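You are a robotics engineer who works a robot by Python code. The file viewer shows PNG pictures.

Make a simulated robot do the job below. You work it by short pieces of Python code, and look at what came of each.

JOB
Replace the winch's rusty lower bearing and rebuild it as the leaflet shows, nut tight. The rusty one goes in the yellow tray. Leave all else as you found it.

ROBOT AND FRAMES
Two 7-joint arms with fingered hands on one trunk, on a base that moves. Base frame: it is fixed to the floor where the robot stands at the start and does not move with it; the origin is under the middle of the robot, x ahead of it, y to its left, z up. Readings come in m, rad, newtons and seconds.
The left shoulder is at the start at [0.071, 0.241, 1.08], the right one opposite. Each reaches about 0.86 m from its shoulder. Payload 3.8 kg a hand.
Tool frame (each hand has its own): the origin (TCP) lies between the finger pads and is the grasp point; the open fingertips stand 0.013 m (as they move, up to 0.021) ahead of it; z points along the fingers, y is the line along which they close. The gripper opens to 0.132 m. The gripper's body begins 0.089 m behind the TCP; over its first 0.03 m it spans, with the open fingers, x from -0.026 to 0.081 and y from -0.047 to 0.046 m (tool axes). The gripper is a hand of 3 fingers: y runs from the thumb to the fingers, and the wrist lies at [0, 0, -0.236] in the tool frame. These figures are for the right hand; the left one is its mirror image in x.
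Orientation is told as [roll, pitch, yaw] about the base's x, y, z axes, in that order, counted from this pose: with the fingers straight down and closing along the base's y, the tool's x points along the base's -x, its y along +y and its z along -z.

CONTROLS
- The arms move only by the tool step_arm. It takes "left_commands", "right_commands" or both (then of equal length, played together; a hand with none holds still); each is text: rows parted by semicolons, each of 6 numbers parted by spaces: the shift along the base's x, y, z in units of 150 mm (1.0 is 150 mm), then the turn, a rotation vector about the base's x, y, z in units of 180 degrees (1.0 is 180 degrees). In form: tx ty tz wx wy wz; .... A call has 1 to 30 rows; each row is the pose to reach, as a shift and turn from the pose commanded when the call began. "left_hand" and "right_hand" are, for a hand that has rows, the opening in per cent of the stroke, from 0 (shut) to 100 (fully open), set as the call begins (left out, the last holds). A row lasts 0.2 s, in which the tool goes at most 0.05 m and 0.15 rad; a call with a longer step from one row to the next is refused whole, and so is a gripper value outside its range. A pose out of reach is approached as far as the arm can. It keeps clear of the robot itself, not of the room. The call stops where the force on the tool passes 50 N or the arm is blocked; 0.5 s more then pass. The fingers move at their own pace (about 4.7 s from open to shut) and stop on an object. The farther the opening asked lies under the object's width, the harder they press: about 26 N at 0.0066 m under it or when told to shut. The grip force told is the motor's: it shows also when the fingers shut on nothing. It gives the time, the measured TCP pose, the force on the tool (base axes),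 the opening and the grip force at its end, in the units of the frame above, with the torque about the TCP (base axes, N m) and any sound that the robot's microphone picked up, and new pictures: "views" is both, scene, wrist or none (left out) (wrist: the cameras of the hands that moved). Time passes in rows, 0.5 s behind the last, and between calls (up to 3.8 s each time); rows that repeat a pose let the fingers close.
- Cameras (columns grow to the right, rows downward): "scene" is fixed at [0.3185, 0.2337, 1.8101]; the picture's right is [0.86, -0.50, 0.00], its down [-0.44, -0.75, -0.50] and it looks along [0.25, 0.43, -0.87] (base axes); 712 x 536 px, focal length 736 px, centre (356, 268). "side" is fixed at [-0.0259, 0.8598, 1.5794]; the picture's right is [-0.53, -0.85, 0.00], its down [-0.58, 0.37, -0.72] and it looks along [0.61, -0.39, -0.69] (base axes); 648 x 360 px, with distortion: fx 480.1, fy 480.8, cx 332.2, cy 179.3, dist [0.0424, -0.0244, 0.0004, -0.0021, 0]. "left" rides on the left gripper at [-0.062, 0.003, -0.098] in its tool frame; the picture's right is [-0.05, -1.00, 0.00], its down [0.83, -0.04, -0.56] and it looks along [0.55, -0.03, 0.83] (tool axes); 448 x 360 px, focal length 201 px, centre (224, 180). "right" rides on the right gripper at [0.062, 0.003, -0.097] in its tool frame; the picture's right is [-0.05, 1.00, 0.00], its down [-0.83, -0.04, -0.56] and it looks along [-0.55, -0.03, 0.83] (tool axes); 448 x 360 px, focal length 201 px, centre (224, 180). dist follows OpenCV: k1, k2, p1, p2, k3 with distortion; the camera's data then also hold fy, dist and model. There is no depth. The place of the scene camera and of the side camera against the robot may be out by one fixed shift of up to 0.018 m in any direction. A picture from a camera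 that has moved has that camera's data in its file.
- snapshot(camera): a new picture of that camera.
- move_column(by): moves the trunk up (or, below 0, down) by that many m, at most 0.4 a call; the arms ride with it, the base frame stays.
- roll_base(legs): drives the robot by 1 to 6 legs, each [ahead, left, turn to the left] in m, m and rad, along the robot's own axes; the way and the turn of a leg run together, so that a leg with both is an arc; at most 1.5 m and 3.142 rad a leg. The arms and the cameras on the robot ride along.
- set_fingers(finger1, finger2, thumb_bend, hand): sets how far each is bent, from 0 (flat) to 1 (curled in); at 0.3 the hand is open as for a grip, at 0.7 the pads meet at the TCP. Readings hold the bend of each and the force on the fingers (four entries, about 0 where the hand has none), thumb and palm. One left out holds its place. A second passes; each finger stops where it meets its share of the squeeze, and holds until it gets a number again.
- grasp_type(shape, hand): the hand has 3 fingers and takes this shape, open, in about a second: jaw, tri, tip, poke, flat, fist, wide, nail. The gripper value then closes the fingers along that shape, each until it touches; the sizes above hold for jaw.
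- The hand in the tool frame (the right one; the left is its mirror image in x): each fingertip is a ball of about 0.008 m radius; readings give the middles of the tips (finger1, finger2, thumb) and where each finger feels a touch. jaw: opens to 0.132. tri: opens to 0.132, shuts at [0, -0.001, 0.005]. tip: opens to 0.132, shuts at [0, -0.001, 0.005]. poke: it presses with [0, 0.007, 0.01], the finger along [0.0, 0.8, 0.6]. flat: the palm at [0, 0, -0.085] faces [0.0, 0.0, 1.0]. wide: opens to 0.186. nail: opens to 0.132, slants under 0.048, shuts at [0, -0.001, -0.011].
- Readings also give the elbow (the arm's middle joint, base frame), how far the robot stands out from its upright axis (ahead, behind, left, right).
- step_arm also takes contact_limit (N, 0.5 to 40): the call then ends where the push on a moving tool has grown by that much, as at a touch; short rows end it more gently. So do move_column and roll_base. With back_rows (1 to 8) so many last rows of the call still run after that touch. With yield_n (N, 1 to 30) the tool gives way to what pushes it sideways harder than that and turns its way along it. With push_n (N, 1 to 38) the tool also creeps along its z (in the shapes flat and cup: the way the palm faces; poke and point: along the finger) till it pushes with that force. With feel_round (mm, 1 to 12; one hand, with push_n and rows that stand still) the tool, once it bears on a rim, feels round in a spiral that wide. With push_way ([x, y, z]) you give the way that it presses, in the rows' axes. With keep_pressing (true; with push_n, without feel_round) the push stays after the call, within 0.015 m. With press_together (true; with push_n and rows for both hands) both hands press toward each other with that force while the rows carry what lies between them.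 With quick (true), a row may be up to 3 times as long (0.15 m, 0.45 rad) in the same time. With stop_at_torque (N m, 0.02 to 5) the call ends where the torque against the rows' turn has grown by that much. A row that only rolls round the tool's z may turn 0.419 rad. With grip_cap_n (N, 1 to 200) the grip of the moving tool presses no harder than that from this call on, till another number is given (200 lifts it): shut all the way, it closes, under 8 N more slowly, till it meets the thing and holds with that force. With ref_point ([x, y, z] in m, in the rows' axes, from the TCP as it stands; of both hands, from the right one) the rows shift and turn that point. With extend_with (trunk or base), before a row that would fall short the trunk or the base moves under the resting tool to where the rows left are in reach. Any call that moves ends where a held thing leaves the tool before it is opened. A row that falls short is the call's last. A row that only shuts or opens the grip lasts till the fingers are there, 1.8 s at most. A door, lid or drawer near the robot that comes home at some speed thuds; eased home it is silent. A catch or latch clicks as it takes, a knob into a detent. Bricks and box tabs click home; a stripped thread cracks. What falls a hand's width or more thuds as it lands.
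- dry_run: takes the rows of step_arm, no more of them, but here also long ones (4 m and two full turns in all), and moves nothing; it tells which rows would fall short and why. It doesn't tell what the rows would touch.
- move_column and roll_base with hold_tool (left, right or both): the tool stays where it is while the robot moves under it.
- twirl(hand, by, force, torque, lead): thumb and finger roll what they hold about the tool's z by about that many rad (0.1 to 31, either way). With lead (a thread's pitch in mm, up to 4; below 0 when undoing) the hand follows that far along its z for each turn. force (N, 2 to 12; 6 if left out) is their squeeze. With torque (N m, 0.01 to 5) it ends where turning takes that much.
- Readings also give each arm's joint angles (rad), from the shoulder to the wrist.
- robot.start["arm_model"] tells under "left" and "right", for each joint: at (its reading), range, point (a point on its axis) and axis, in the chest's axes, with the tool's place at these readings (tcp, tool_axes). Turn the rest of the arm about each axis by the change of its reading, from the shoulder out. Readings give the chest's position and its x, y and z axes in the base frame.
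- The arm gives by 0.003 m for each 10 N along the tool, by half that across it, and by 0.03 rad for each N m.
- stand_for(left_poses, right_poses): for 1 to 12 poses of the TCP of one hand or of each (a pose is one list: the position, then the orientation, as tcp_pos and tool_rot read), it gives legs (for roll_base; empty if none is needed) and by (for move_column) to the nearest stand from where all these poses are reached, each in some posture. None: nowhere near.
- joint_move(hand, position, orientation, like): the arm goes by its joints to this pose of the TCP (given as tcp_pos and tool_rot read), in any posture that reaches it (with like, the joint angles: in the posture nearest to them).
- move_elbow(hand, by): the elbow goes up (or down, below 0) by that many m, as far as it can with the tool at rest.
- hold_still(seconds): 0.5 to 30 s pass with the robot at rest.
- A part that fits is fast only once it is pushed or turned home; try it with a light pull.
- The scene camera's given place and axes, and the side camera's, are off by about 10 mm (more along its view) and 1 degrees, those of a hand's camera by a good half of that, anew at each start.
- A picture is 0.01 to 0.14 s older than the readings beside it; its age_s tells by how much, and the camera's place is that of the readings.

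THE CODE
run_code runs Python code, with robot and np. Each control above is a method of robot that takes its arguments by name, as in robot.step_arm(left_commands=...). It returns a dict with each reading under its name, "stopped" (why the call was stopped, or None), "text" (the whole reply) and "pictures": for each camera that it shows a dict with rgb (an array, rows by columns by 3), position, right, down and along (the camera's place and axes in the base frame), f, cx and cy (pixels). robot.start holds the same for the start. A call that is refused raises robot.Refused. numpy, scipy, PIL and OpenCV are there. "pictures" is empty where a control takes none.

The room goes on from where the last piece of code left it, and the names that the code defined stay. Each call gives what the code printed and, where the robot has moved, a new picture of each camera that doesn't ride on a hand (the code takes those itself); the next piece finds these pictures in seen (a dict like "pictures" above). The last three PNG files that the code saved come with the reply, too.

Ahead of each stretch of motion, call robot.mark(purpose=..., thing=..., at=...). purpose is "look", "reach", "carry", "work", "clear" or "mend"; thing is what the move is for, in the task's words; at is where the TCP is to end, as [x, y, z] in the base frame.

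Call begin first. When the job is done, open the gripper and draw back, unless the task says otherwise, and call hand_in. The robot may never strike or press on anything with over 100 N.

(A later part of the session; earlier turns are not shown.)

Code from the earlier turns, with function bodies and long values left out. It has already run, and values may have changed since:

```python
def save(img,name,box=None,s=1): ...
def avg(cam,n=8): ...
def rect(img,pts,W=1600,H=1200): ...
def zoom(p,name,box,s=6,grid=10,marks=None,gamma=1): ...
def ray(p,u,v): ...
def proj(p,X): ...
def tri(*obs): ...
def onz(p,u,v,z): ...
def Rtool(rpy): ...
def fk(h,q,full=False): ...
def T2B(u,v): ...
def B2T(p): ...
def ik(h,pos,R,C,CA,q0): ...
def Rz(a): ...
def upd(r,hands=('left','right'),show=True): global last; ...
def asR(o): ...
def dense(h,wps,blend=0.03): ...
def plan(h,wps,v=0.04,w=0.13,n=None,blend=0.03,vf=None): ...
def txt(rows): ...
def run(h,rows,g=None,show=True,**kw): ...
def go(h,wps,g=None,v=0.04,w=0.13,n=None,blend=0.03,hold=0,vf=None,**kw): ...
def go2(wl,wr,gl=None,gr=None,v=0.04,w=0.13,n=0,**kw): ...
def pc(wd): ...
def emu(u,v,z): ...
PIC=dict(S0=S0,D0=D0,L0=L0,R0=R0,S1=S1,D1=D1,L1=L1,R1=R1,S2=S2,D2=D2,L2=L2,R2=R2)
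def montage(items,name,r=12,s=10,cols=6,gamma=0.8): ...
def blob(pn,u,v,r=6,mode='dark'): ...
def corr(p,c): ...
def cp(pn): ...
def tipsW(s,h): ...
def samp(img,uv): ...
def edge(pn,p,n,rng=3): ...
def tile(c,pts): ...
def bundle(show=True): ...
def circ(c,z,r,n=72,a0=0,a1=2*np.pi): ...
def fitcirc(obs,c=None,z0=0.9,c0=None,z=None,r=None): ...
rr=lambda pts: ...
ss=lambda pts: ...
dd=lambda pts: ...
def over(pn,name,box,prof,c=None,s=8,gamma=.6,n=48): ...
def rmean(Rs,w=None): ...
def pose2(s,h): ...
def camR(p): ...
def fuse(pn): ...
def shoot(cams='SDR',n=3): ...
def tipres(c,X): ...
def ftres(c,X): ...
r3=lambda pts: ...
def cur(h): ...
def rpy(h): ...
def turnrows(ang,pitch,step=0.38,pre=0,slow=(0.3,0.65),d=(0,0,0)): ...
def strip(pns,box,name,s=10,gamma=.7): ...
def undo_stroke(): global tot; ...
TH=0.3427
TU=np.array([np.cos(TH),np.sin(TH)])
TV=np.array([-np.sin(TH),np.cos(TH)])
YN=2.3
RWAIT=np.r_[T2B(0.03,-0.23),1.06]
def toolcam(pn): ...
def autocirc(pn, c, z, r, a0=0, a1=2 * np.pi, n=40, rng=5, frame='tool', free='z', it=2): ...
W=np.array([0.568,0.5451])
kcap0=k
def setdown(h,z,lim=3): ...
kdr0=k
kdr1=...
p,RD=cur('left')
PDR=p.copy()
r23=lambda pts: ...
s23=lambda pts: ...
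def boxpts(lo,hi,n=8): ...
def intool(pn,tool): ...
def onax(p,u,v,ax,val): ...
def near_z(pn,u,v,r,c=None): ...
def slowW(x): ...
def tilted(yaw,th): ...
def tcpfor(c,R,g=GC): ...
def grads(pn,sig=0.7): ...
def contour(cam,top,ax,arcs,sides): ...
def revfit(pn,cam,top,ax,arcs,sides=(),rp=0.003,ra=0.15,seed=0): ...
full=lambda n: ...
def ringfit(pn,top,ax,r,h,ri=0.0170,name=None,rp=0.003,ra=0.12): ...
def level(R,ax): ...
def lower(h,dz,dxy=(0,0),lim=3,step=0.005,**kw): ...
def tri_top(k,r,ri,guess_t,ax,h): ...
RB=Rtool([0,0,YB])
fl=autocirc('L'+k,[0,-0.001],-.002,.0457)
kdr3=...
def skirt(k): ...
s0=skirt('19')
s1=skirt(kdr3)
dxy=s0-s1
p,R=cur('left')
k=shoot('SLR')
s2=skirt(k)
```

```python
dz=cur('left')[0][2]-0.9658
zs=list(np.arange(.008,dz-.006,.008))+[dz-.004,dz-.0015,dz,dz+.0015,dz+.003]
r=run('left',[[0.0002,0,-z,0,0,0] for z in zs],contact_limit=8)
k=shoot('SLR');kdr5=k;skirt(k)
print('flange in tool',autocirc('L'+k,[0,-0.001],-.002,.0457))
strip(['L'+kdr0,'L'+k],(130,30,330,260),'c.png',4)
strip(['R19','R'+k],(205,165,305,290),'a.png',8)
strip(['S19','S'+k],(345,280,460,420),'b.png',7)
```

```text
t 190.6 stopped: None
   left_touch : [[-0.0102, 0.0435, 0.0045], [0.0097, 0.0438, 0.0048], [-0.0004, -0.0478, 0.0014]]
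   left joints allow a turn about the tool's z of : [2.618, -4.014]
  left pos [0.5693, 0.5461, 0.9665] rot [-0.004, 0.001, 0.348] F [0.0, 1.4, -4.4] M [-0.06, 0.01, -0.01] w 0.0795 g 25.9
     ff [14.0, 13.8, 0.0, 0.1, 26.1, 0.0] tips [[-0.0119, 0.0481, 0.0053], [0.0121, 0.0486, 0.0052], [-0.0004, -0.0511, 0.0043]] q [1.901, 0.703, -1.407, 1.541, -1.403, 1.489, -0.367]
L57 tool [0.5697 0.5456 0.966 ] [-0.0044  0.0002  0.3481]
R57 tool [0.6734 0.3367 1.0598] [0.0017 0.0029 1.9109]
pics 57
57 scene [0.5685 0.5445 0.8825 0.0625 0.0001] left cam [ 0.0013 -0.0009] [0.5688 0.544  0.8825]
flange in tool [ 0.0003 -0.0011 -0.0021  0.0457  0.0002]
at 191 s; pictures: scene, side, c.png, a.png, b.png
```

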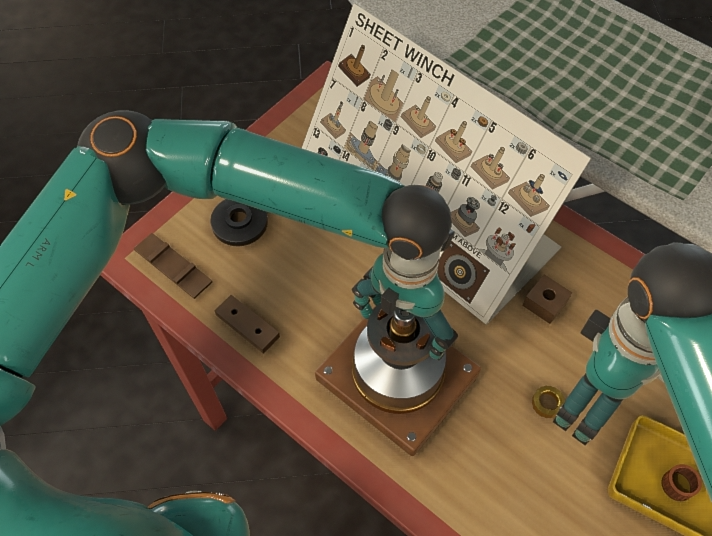

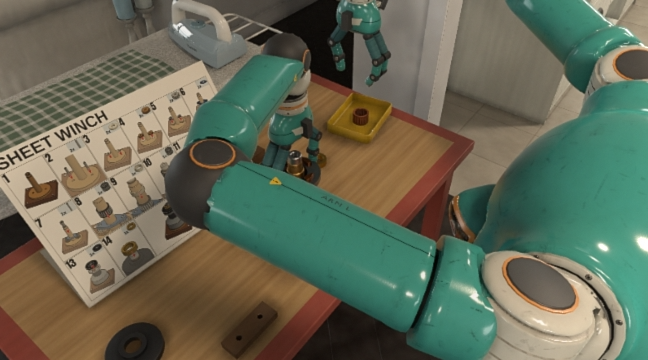

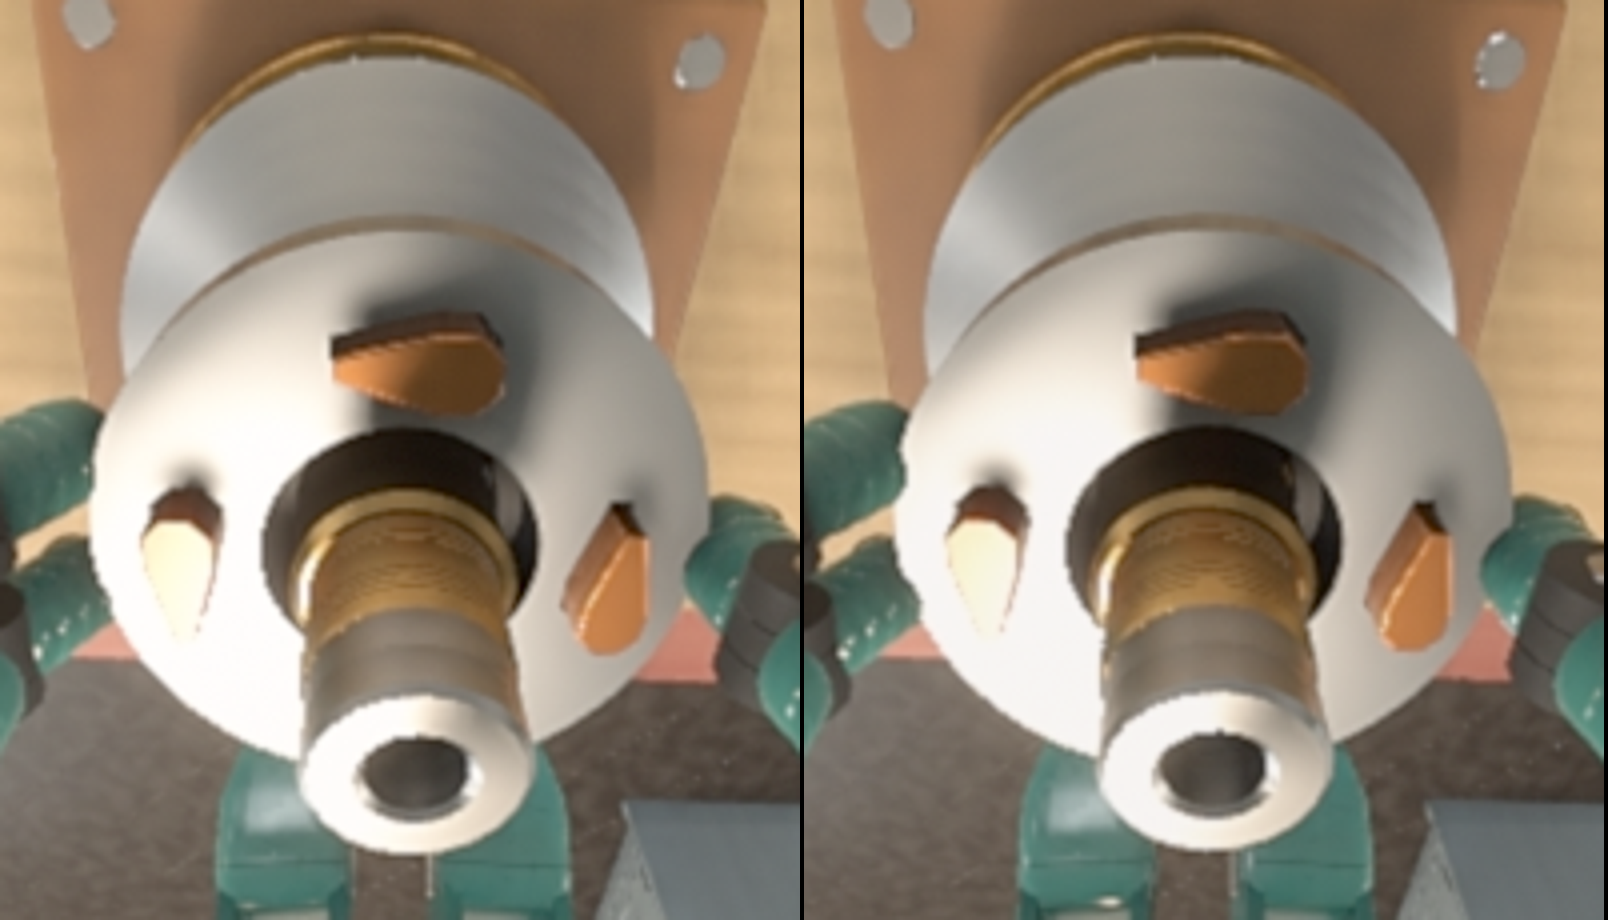

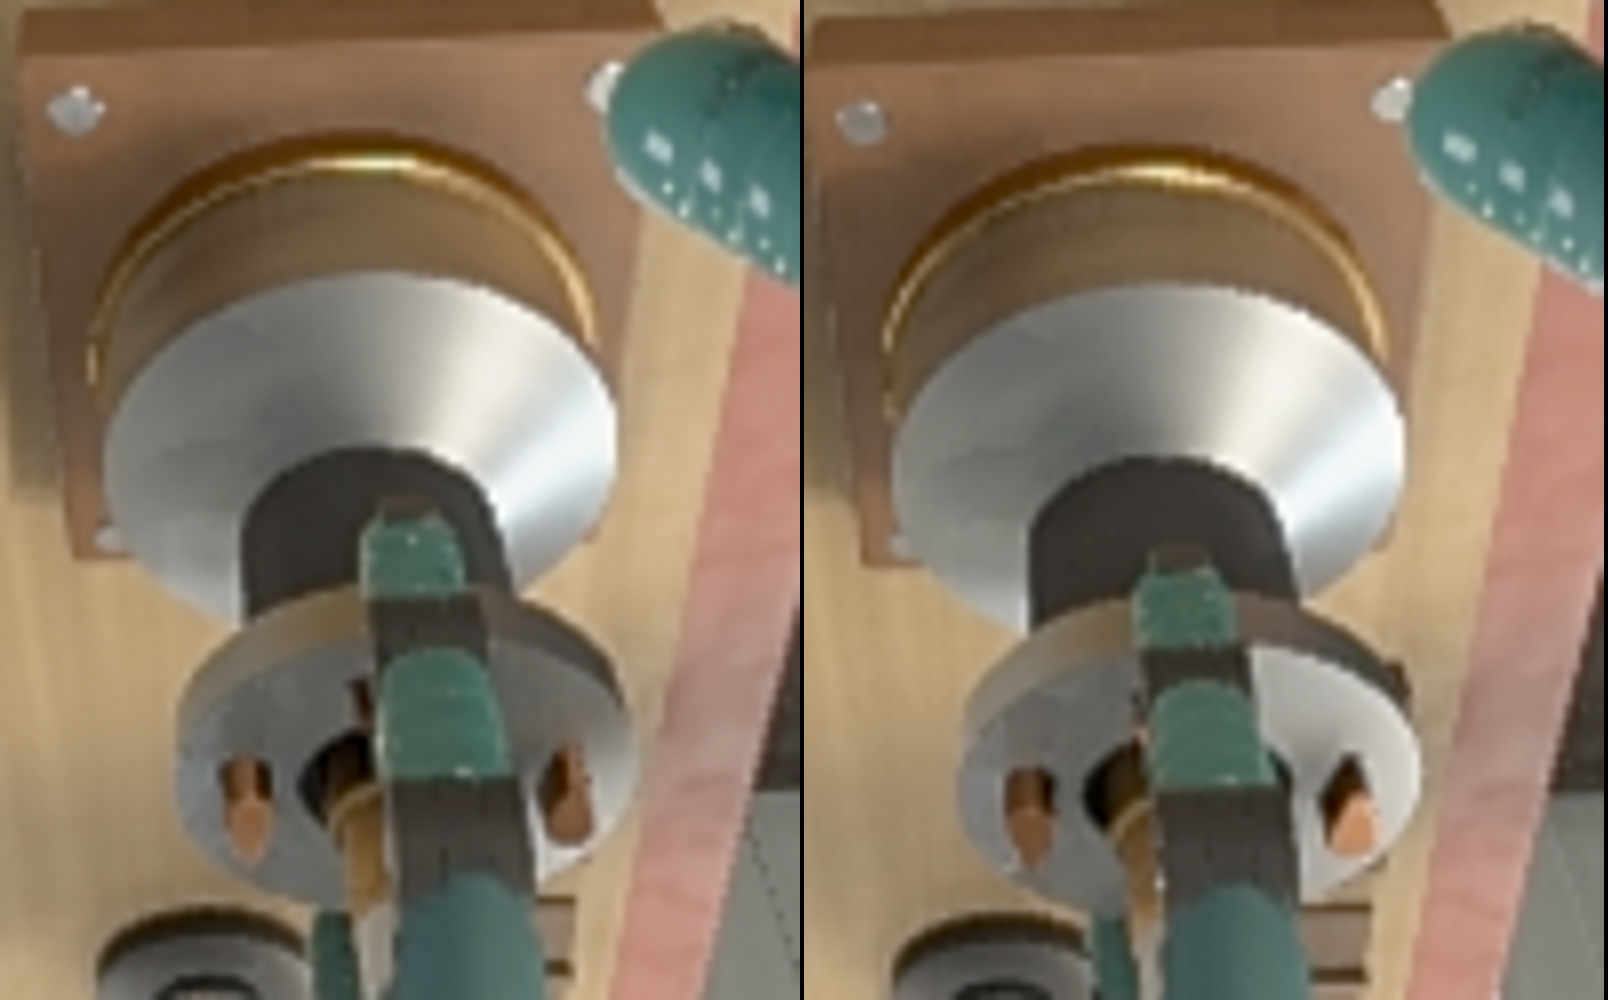

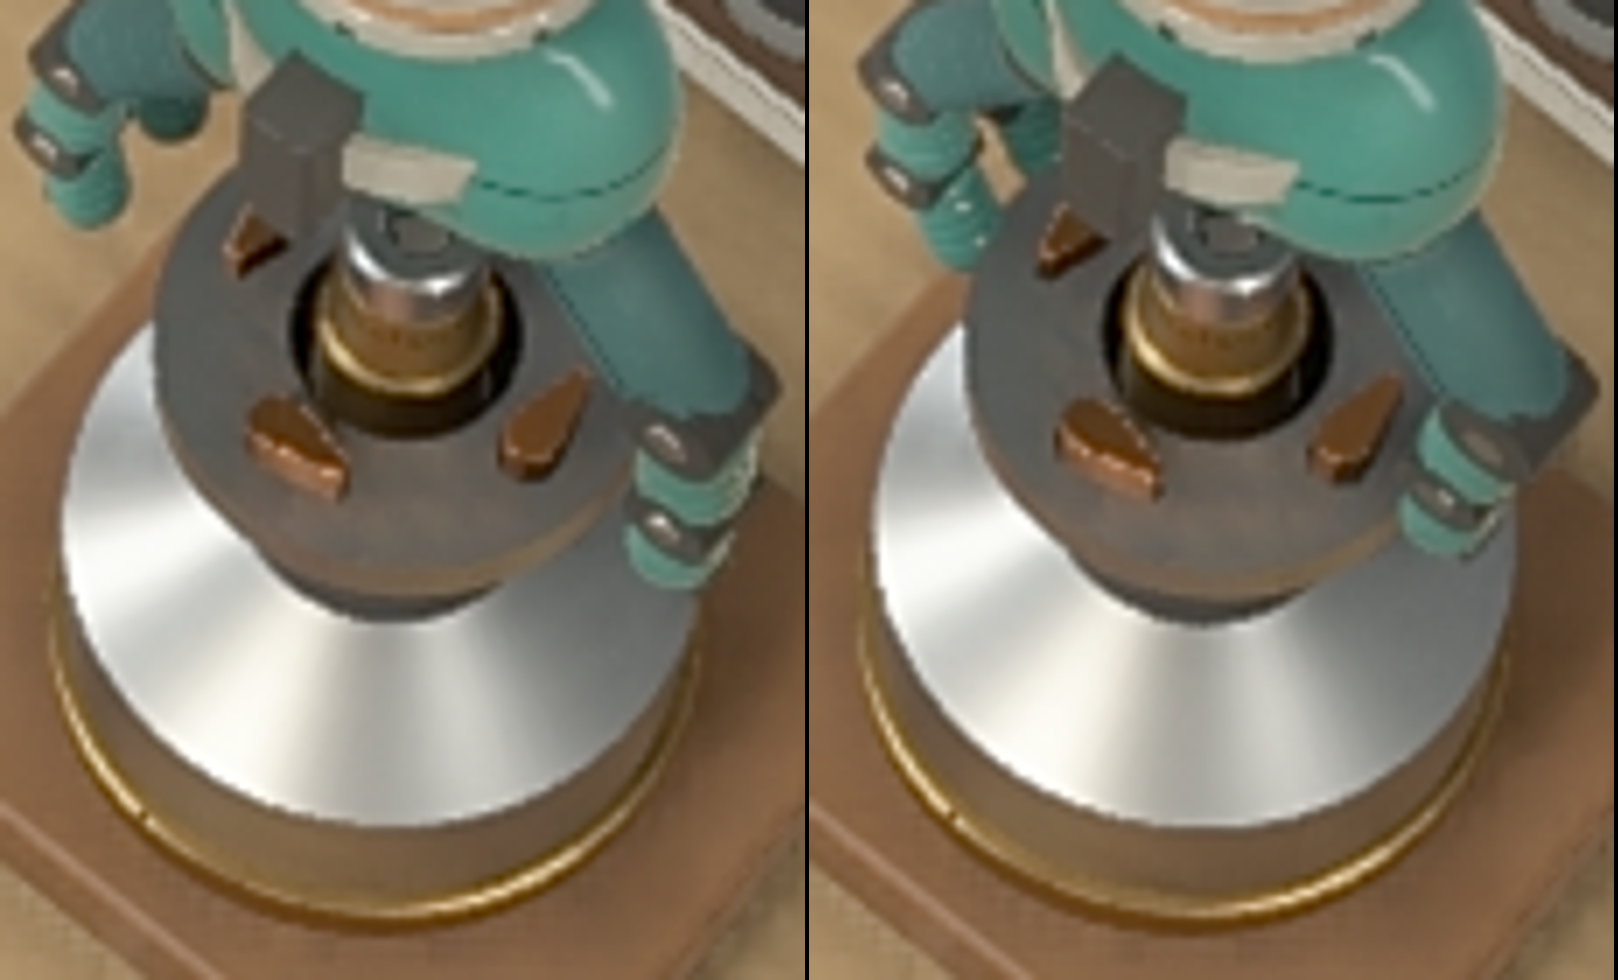

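```python
robot.mark(purpose='clear',thing='drum',at=list(cur('left')[0]))
run('left',[np.zeros(6)],g=pc(0.108))
TC=np.array([0.4917,0.9070,0.8175])
robot.mark(purpose='reach',thing='top cap',at=list(TC))
p=cur('left')[0]
wps=[(np.r_[p[:2],1.05],TH,0.02),(np.r_[W+(TC[:2]-W)*0.5,1.048],TH,0.08),(TC+[0,0,0.08],TH,0.05),(TC,TH)]
go('left',wps,vf=lambda x:0.04 if x[2]>0.86 else 0.02)
k=shoot('SLR')
cc=autocirc('L'+k,[0,-0.001],.003,.0457);print('cap in tool',cc)
zoom(PIC['L'+k],'c.png',(100,40,350,250),3,marks=autocirc.E)
strip(['S18','S'+k],(345,280,460,420),'b.png',7)
```

```text
t 192.9 stopped: None
   left_mean force : [0.04, 0.05, -0.91]
   right_mean force : [-0.07, -0.08, -0.06]
   left joints allow a turn about the tool's z of : [2.618, -4.014]
  left pos [0.5694, 0.5462, 0.9663] rot [-0.004, 0.0, 0.346] F [-0.4, 0.4, 0.3] M [-0.03, -0.03, -0.04] w 0.1068 g 0.1
     ff [0.0, 0.0, 0.1, 0.0, 0.0, 0.0] tips [[-0.0118, 0.0616, 0.0053], [0.0123, 0.0627, 0.0054], [-0.0004, -0.0637, 0.0041]] q [1.901, 0.702, -1.407, 1.539, -1.403, 1.491, -0.368]
t 196.8 stopped: None
   left joints allow a turn about the tool's z of : [1.745, -4.189]
  left pos [0.4901, 0.9081, 0.8144] rot [-0.002, -0.002, 0.341] F [-0.8, -0.4, -0.2] M [-0.02, 0.0, 0.01] w 0.1069 g 0.1
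     ff [0.0, 0.1, 0.0, 0.0, 0.0, 0.0] tips [[-0.0118, 0.0616, 0.0053], [0.0123, 0.0627, 0.0054], [-0.0004, -0.0637, 0.0041]] q [1.436, 1.194, -1.431, 1.262, -1.471, 1.227, -1.241]
L58 tool [0.49   0.9077 0.8145] [-0.002  -0.0023  0.3399]
R58 tool [0.6727 0.3371 1.0595] [0.0004 0.0029 1.9112]
pics 58
cap in tool [-0.0006 -0.002   0.0003  0.0457  0.0001]
at 197 s; pictures: scene, side, c.png, b.png
```

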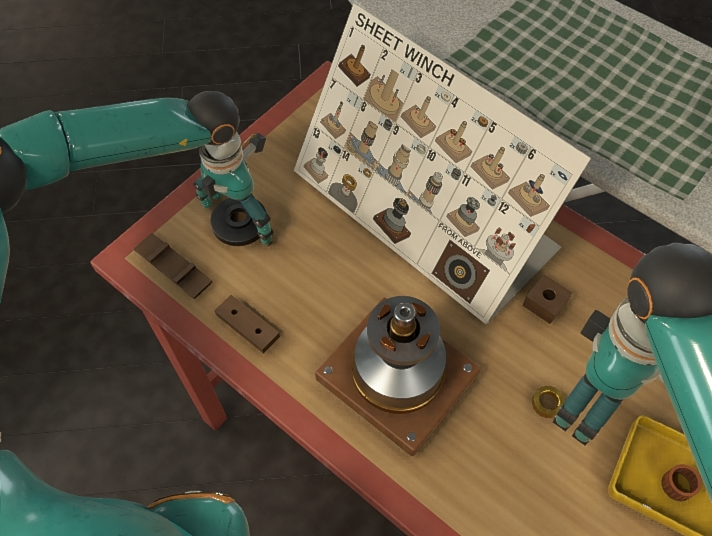

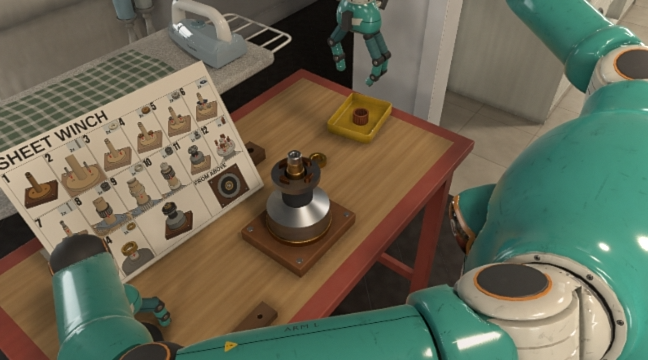

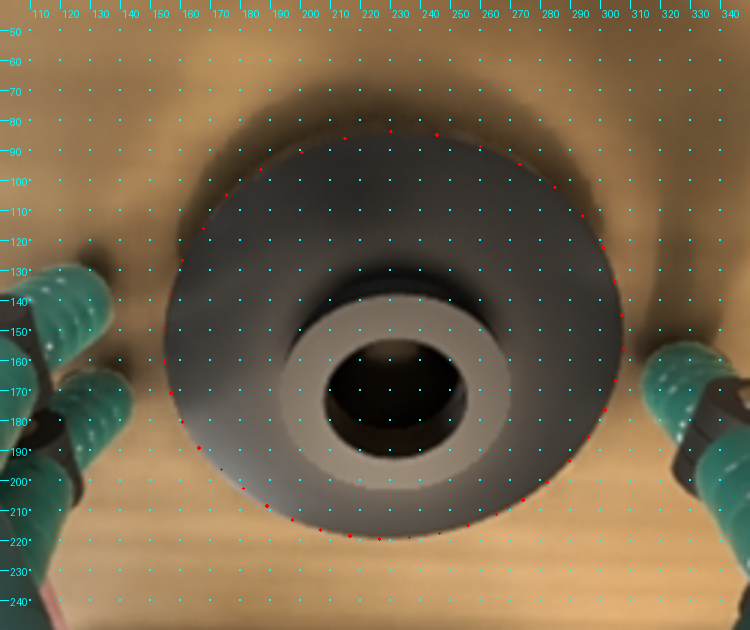

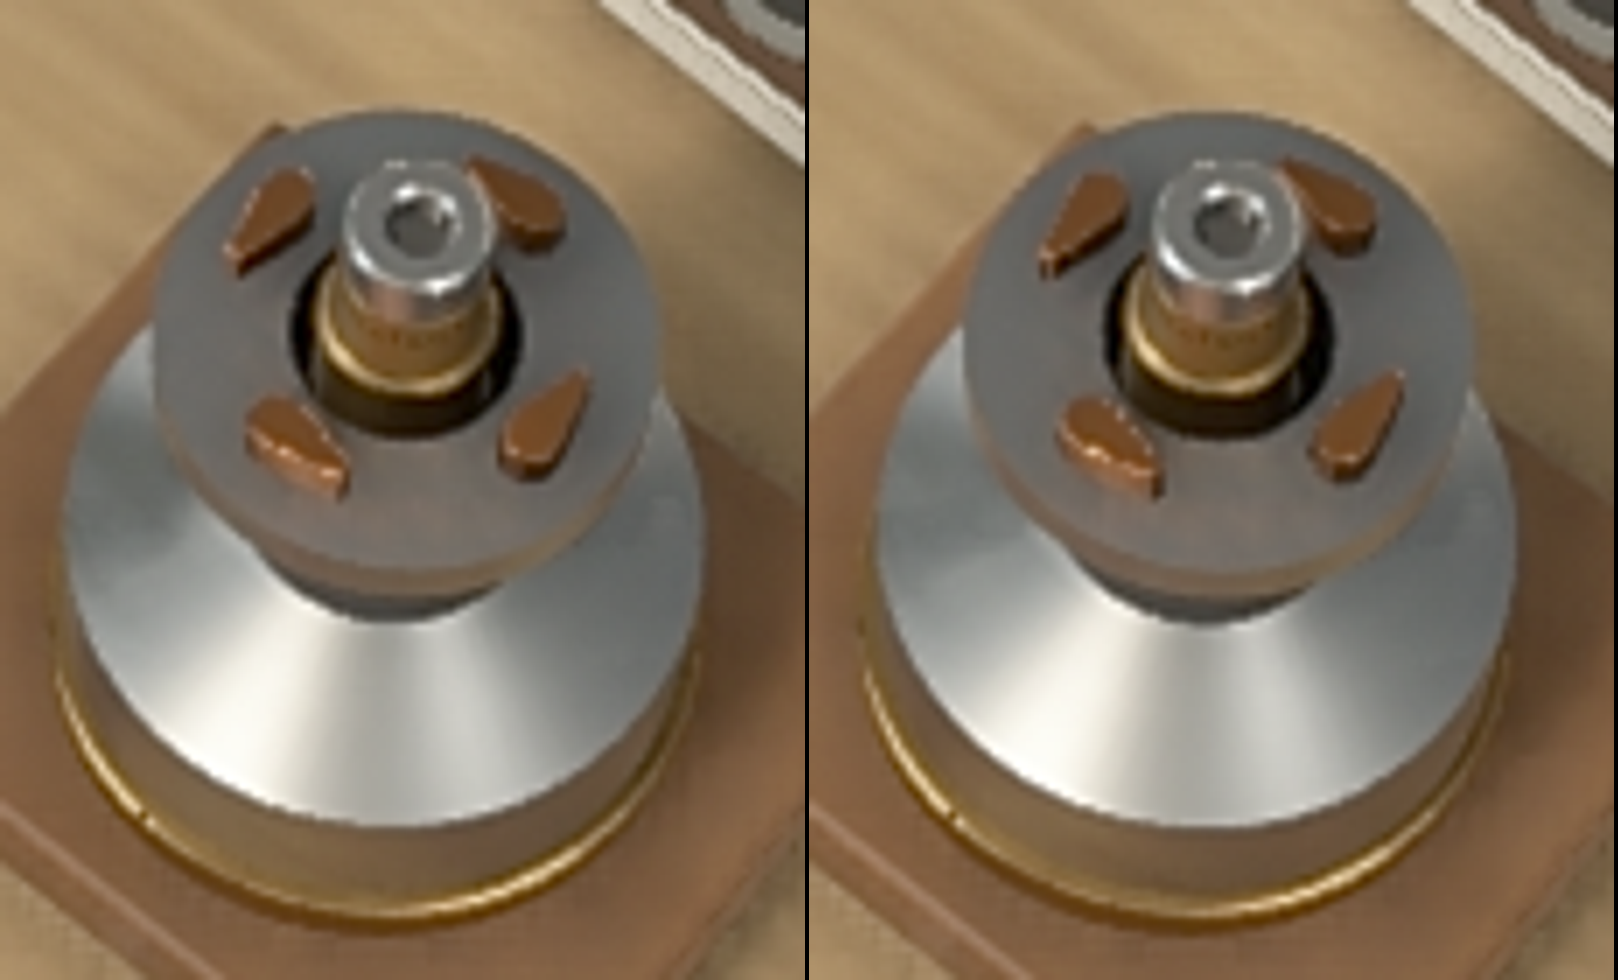

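```python
d=np.r_[0.0006*TU-0.0004*TV,0.0,0,0,0]
r=run('left',[d]*6,g=0,grip_cap_n=15)
k=shoot('L');cc=autocirc('L'+k,[0,-0.001],.0,.0457);print('cap in tool',cc)
if 0.075<r['left_width']<0.09:
    T=np.r_[np.array([0.5683,0.5448])+cc[0]*TU-cc[1]*TV,1.021]
    robot.mark(purpose='carry',thing='top cap',at=[*T[:2],0.98])
    p=cur('left')[0]
    wps=[(p+[0,0,0.09],TH,0.05),(np.r_[W+(p[:2]-W)*0.5,1.045],TH,0.08),(T+[0,0,0.023],TH,0.012),(T,TH)]
    go('left',wps,vf=slowW)
    k=shoot('SLR')
    cc=autocirc('L'+k,[0,-0.001],.0,.0457);tp,tR=PIC['L'+k]['tool'];print('cap in tool',cc,tp+tR@cc[:3])
    print('scene',autocirc('S'+k,W,tp[2]-cc[2]+0.008,.0215,a0=1.9,a1=5.0,frame='w',free=None,rng=2),autocirc('S13',W,.988,.0215,a0=1.9,a1=5.0,frame='w',free=None,rng=2))
    print('drum seen',autocirc('L'+k,W,.8825,.0625,a0=TH-1.3,a1=TH+1.3,frame='w',free=None,rng=2))
    zoom(PIC['L'+k],'a.png',(140,30,320,230),5,marks=np.vstack([proj(cp('L'+k),circ([0.5683,0.5448],z,r_,30)) for z,r_ in [(1.011,.0125),(1.011,.006)]]),gamma=.7)
    zoom(PIC['R'+k],'b.png',(200,200,320,350),6,gamma=.6)
```

```text
t 199.4 stopped: None
   left_mean force : [-0.18, -0.11, 0.15]
   left_touch : [[-0.01, 0.0408, 0.0054], [0.0104, 0.0417, 0.0051], [0.0011, -0.0473, 0.0028]]
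   right_mean force : [0.11, 0.05, 0.2]
   left joints allow a turn about the tool's z of : [1.745, -4.189]
  left pos [0.4902, 0.9073, 0.8156] rot [-0.001, -0.004, 0.339] F [-0.5, 0.5, -0.5] M [0.02, 0.01, -0.04] w 0.0792 g 15.4
     ff [8.1, 7.9, 0.0, 0.1, 15.6, 0.1] tips [[-0.0123, 0.0473, 0.0049], [0.0114, 0.0482, 0.0049], [0.0, -0.0537, 0.0044]] q [1.436, 1.19, -1.431, 1.257, -1.471, 1.227, -1.241]
L59 tool [0.4904 0.9072 0.8144] [-0.0017 -0.0025  0.34  ]
pics 59
cap in tool [ 0.0013 -0.0024  0.0002  0.0457  0.0002]
t 203.1 stopped: None
   left_touch : [[-0.01, 0.0402, 0.0041], [0.0109, 0.0419, 0.0054], [0.0012, -0.0482, 0.003]]
   left joints allow a turn about the tool's z of : [2.618, -3.491]
  left pos [0.5688, 0.5451, 1.0202] rot [0.004, 0.002, 0.349] F [0.5, 0.3, -0.3] M [0.04, -0.02, 0.0] w 0.0791 g 14.7
     ff [7.7, 8.1, 0.1, 0.0, 15.5, 0.0] tips [[-0.0123, 0.0473, 0.0049], [0.0114, 0.0482, 0.0049], [-0.0001, -0.0524, 0.0045]] q [1.976, 0.716, -1.349, 1.508, -1.342, 1.592, -0.382]
L60 tool [0.5683 0.5454 1.0198] [0.0041 0.0012 0.3479]
R60 tool [0.6726 0.3371 1.0597] [0.0007 0.0029 1.9111]
pics 60
cap in tool [ 0.0019 -0.0024 -0.      0.0457  0.0002] [0.5674 0.5425 1.0199]
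scene [0.5677 0.543  1.0279 0.0215 0.0001] [0.5681 0.5447 0.988  0.0215 0.0002]
drum seen [0.5678 0.5438 0.8825 0.0625 0.0001]
at 203 s; pictures: scene, side, a.png, b.png
```

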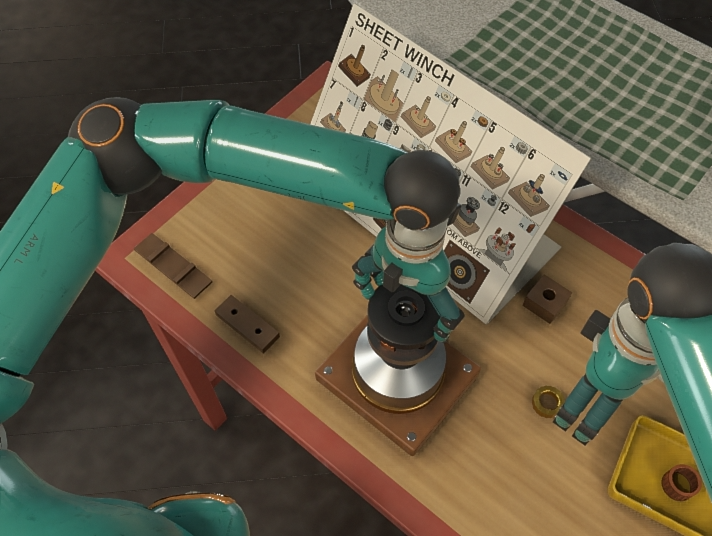

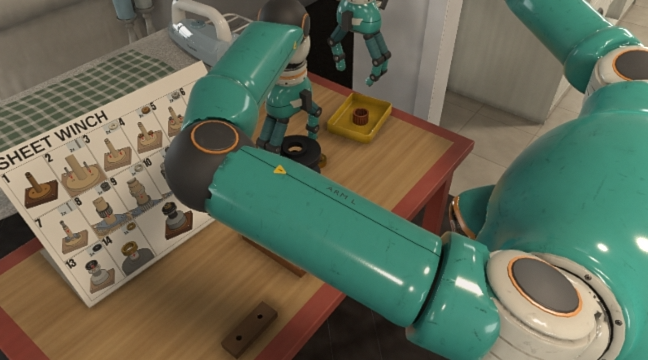

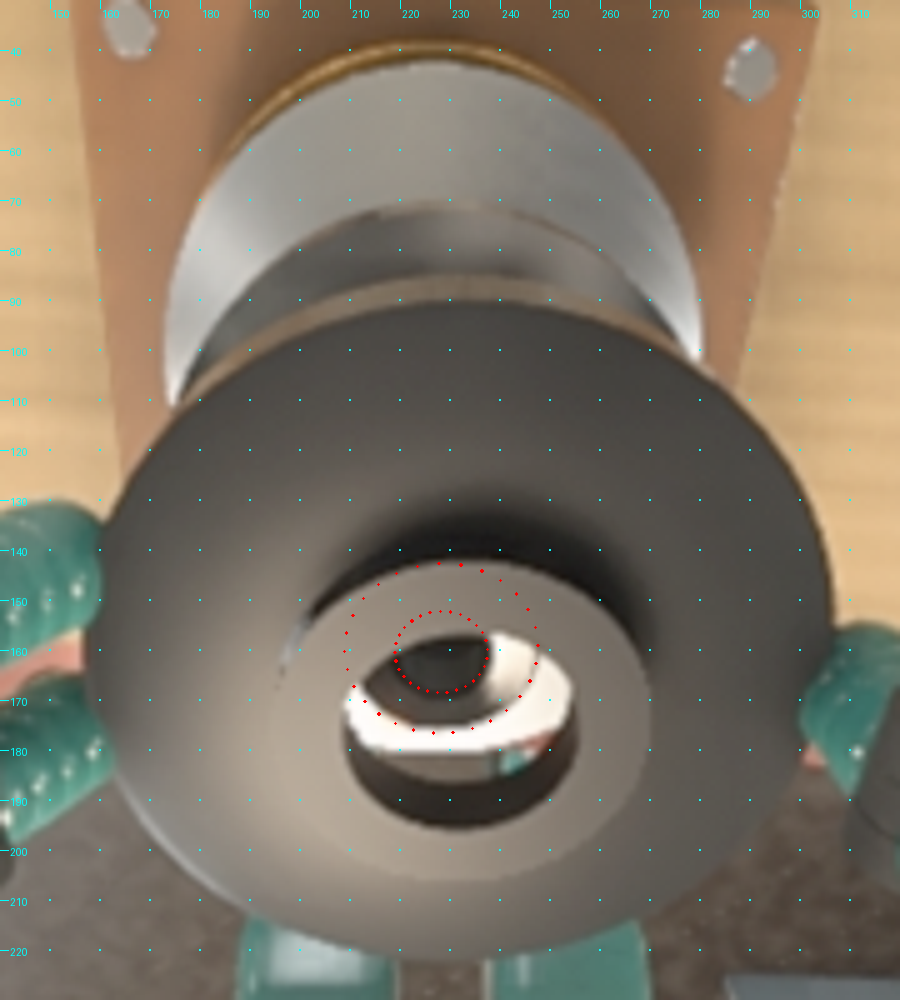

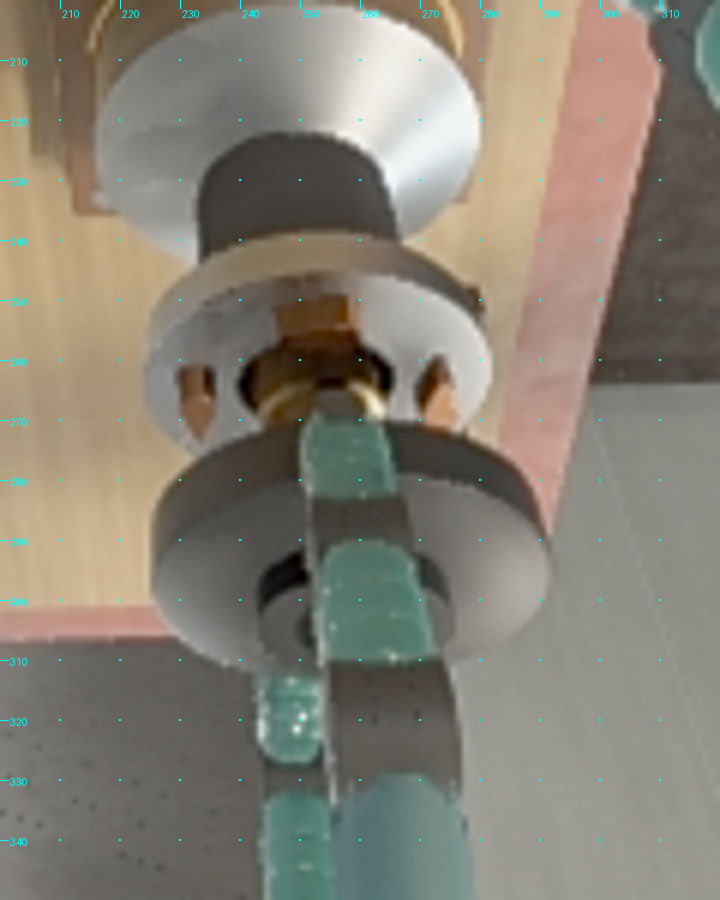

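```python
dz=cur('left')[0][2]-0.9798
zs=[.001]+list(np.arange(.006,dz-.006,.006))+[dz-.004,dz-.0015,dz,dz+.0015]
r=run('left',[[0.0006,0.0014,-z,0,0,0] for z in zs],contact_limit=4)
k=shoot('SLR');kcap3=k
cc=autocirc('L'+k,[0,-0.001],.0,.0457);tp,tR=PIC['L'+k]['tool'];print('cap in tool',cc,tp+tR@cc[:3])
strip(['L'+kcap0,'L'+k],(130,50,330,240),'c.png',4)
strip(['R15','R'+k],(205,195,305,300),'a.png',8)
strip(['S15','S'+k],(355,280,460,390),'b.png',7)
```

```text
t 205.6 stopped: None
   left_touch : [[-0.0098, 0.0415, 0.005], [0.0115, 0.0419, 0.0052], [0.0014, -0.0481, 0.0031]]
   left joints allow a turn about the tool's z of : [2.618, -3.491]
  left pos [0.5707, 0.5486, 0.9813] rot [0.004, 0.002, 0.349] F [-0.3, -2.1, 0.3] M [-0.03, 0.01, -0.02] w 0.0788 g 14.7
     ff [7.4, 7.6, 0.1, 0.0, 15.8, 0.0] tips [[-0.0117, 0.0464, 0.0054], [0.0114, 0.0471, 0.0056], [0.0003, -0.054, 0.0045]] q [1.913, 0.707, -1.377, 1.525, -1.395, 1.534, -0.38]
L61 tool [0.5704 0.5489 0.9807] [0.0035 0.0023 0.3475]
R61 tool [0.6724 0.3369 1.0597] [0.0005 0.0029 1.911 ]
pics 61
cap in tool [ 0.0022 -0.0027 -0.0002  0.0457  0.0002] [0.5692 0.5456 0.9809]
at 206 s; pictures: scene, side, c.png, a.png, b.png
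```

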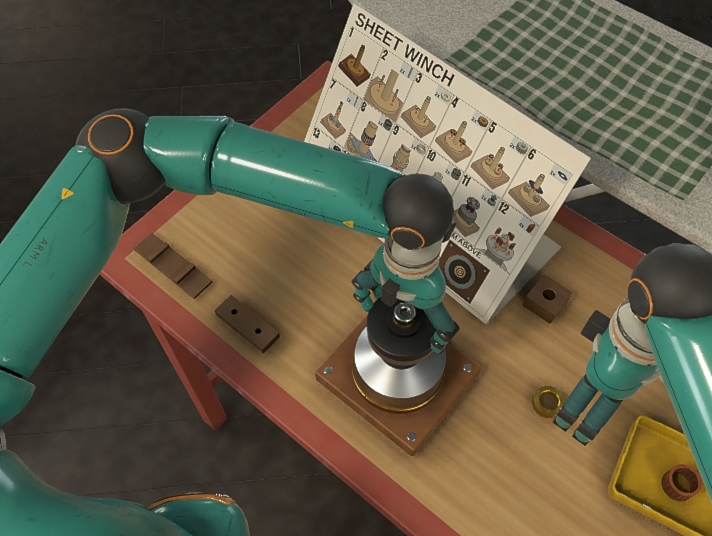

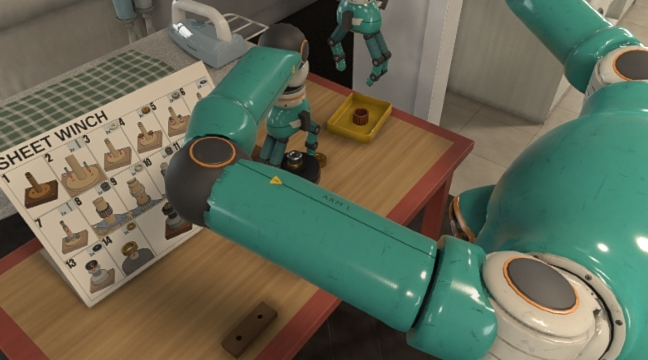

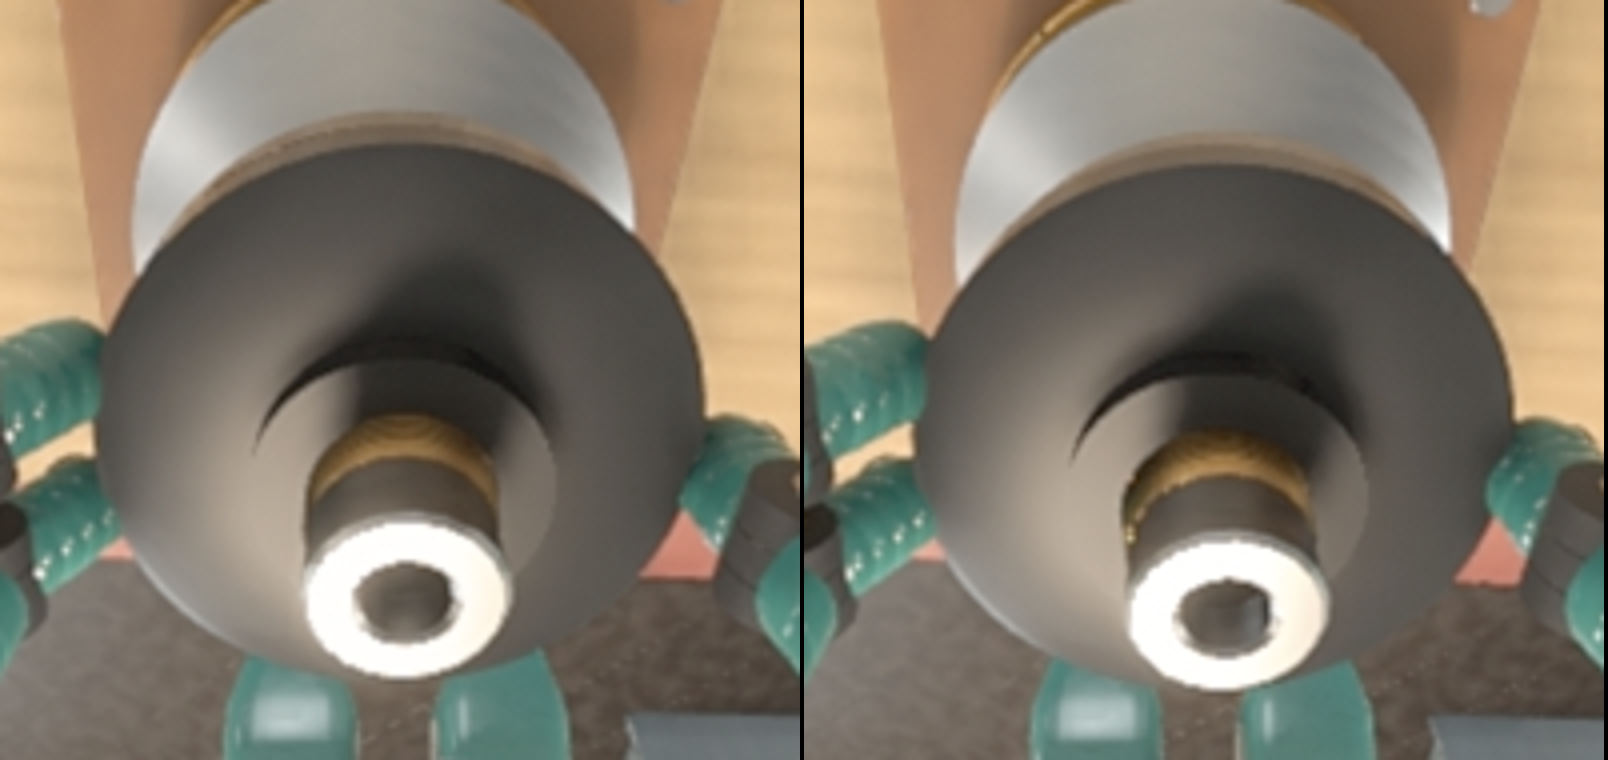

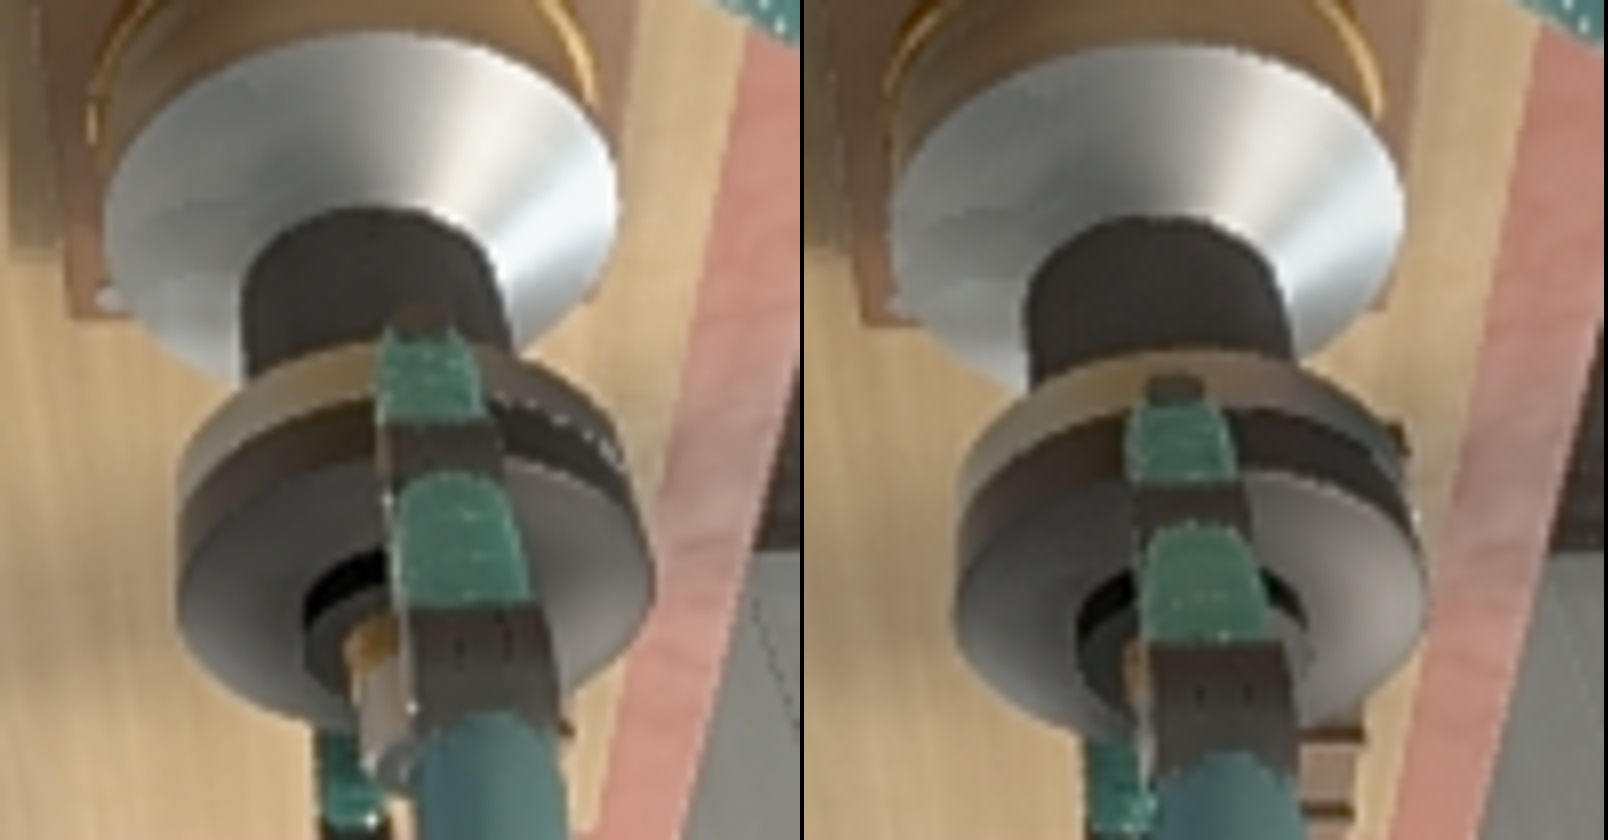

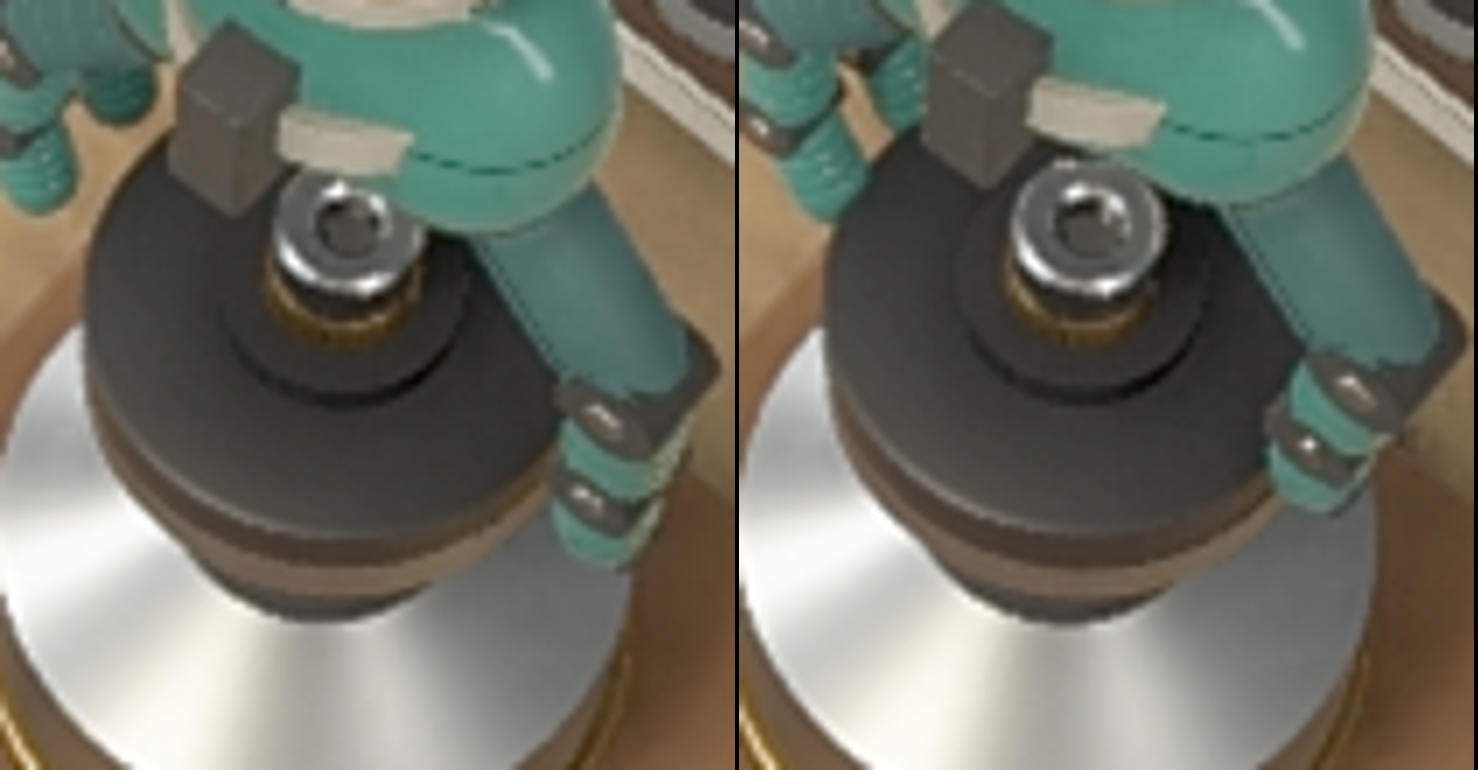

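```python
r=run('left',[[-0.0002,-0.0006,-0.0008,0,0,0],[-0.0002,-0.0006,-0.0015,0,0,0]],contact_limit=4)
PIC['S61']=avg('scene',3)
NP=np.array([0.7293,0.4017])+(PIC['R12']['tool'][1]@np.r_[autocirc('R12',[0,0],-.003,.022)[:2],0])[:2]
print('nut',NP,autocirc('S23',NP,.8165,.022,frame='w',free=None,rng=2,a0=-0.9,a1=1.9),autocirc('S49',NP,.8165,.022,frame='w',free=None,rng=2,a0=-0.9,a1=1.9))
LW=np.r_[T2B(-0.02,0.33),1.06]
robot.mark(purpose='clear',thing='top cap',at=list(LW))
run('left',[[0,0,0.001,0,0,0]]*2,g=100,show=False)
RNu=Rtool([0,0,YN]);TN=np.r_[NP,0.8175]-RNu@[0.0003,0.0008,0]
pl=cur('left')[0]
wl=[(np.r_[pl[:2],1.058],TH,0.025),(LW,TH)];wr=[(TN+[0,0,0.08],YN,0.05),(TN,YN)]
robot.mark(purpose='reach',thing='nut',at=list(TN))
go2(wl,wr,v=0.035)
k=shoot('SDR')
nn=autocirc('R'+k,[0,0],0.001,.022);print('nut in tool',nn)
zoom(PIC['R'+k],'c.png',(140,90,330,240),4,marks=autocirc.E)
strip(['S13','S'+k],(345,280,460,420),'b.png',7)
strip(['D13','D'+k],(255,140,340,250),'a.png',9)
```

```text
t 206.5 stopped: None
   left_touch : [[-0.0099, 0.0411, 0.0049], [0.0111, 0.0423, 0.0051], [0.0011, -0.0484, 0.0029]]
   left joints allow a turn about the tool's z of : [2.618, -3.491]
  left pos [0.5708, 0.5481, 0.9808] rot [0.002, 0.002, 0.349] F [-1.0, -1.1, 2.6] M [0.0, -0.02, -0.04] w 0.0788 g 15.3
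     ff [7.8, 8.3, 0.0, 0.0, 15.6, 0.1] tips [[-0.0117, 0.0464, 0.0054], [0.0117, 0.0471, 0.0047], [0.0003, -0.054, 0.0045]] q [1.913, 0.707, -1.377, 1.527, -1.396, 1.532, -0.377]
nut [0.729  0.4014] [0.7306 0.4009 0.8165 0.022  0.0002] [0.7305 0.3998 0.8165 0.022  0.0013]
t 211.1 stopped: None
   left joints allow a turn about the tool's z of : [1.92, -4.014]
   right joints allow a turn about the tool's z of : [5.76, -0.175]
  left pos [0.4385, 0.8487, 1.061] rot [-0.006, -0.005, 0.337] F [0.1, 0.3, -0.6] M [-0.01, -0.01, 0.0] w 0.132 g 0.1
     ff [0.0, 0.0, 0.0, 0.1, 0.0, 0.0] tips [[-0.0115, 0.0742, 0.0042], [0.012, 0.0741, 0.0053], [0.0001, -0.0744, 0.0038]] q [1.799, 1.489, -1.276, 1.656, -1.304, 1.684, -1.018]
  right pos [0.7289, 0.4026, 0.8186] rot [-0.002, -0.004, 2.303] F [0.2, 0.7, 0.1] M [-0.02, -0.01, 0.02] w 0.0613 g 0.1
     ff [0.0, 0.1, 0.1, 0.0, 0.0, 0.0] tips [[0.0117, 0.0388, 0.0051], [-0.0123, 0.0402, 0.0047], [-0.0004, -0.0394, 0.0041]] q [1.501, 0.728, -1.257, 1.162, 1.45, -1.408, -2.751]
R62 tool [0.7293 0.4021 0.8188] [-0.0045 -0.0043  2.3019]
pics 62
nut in tool [ 0.0013 -0.0011  0.0044  0.022   0.0002]
at 211 s; pictures: scene, side, c.png, b.png, a.png
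```

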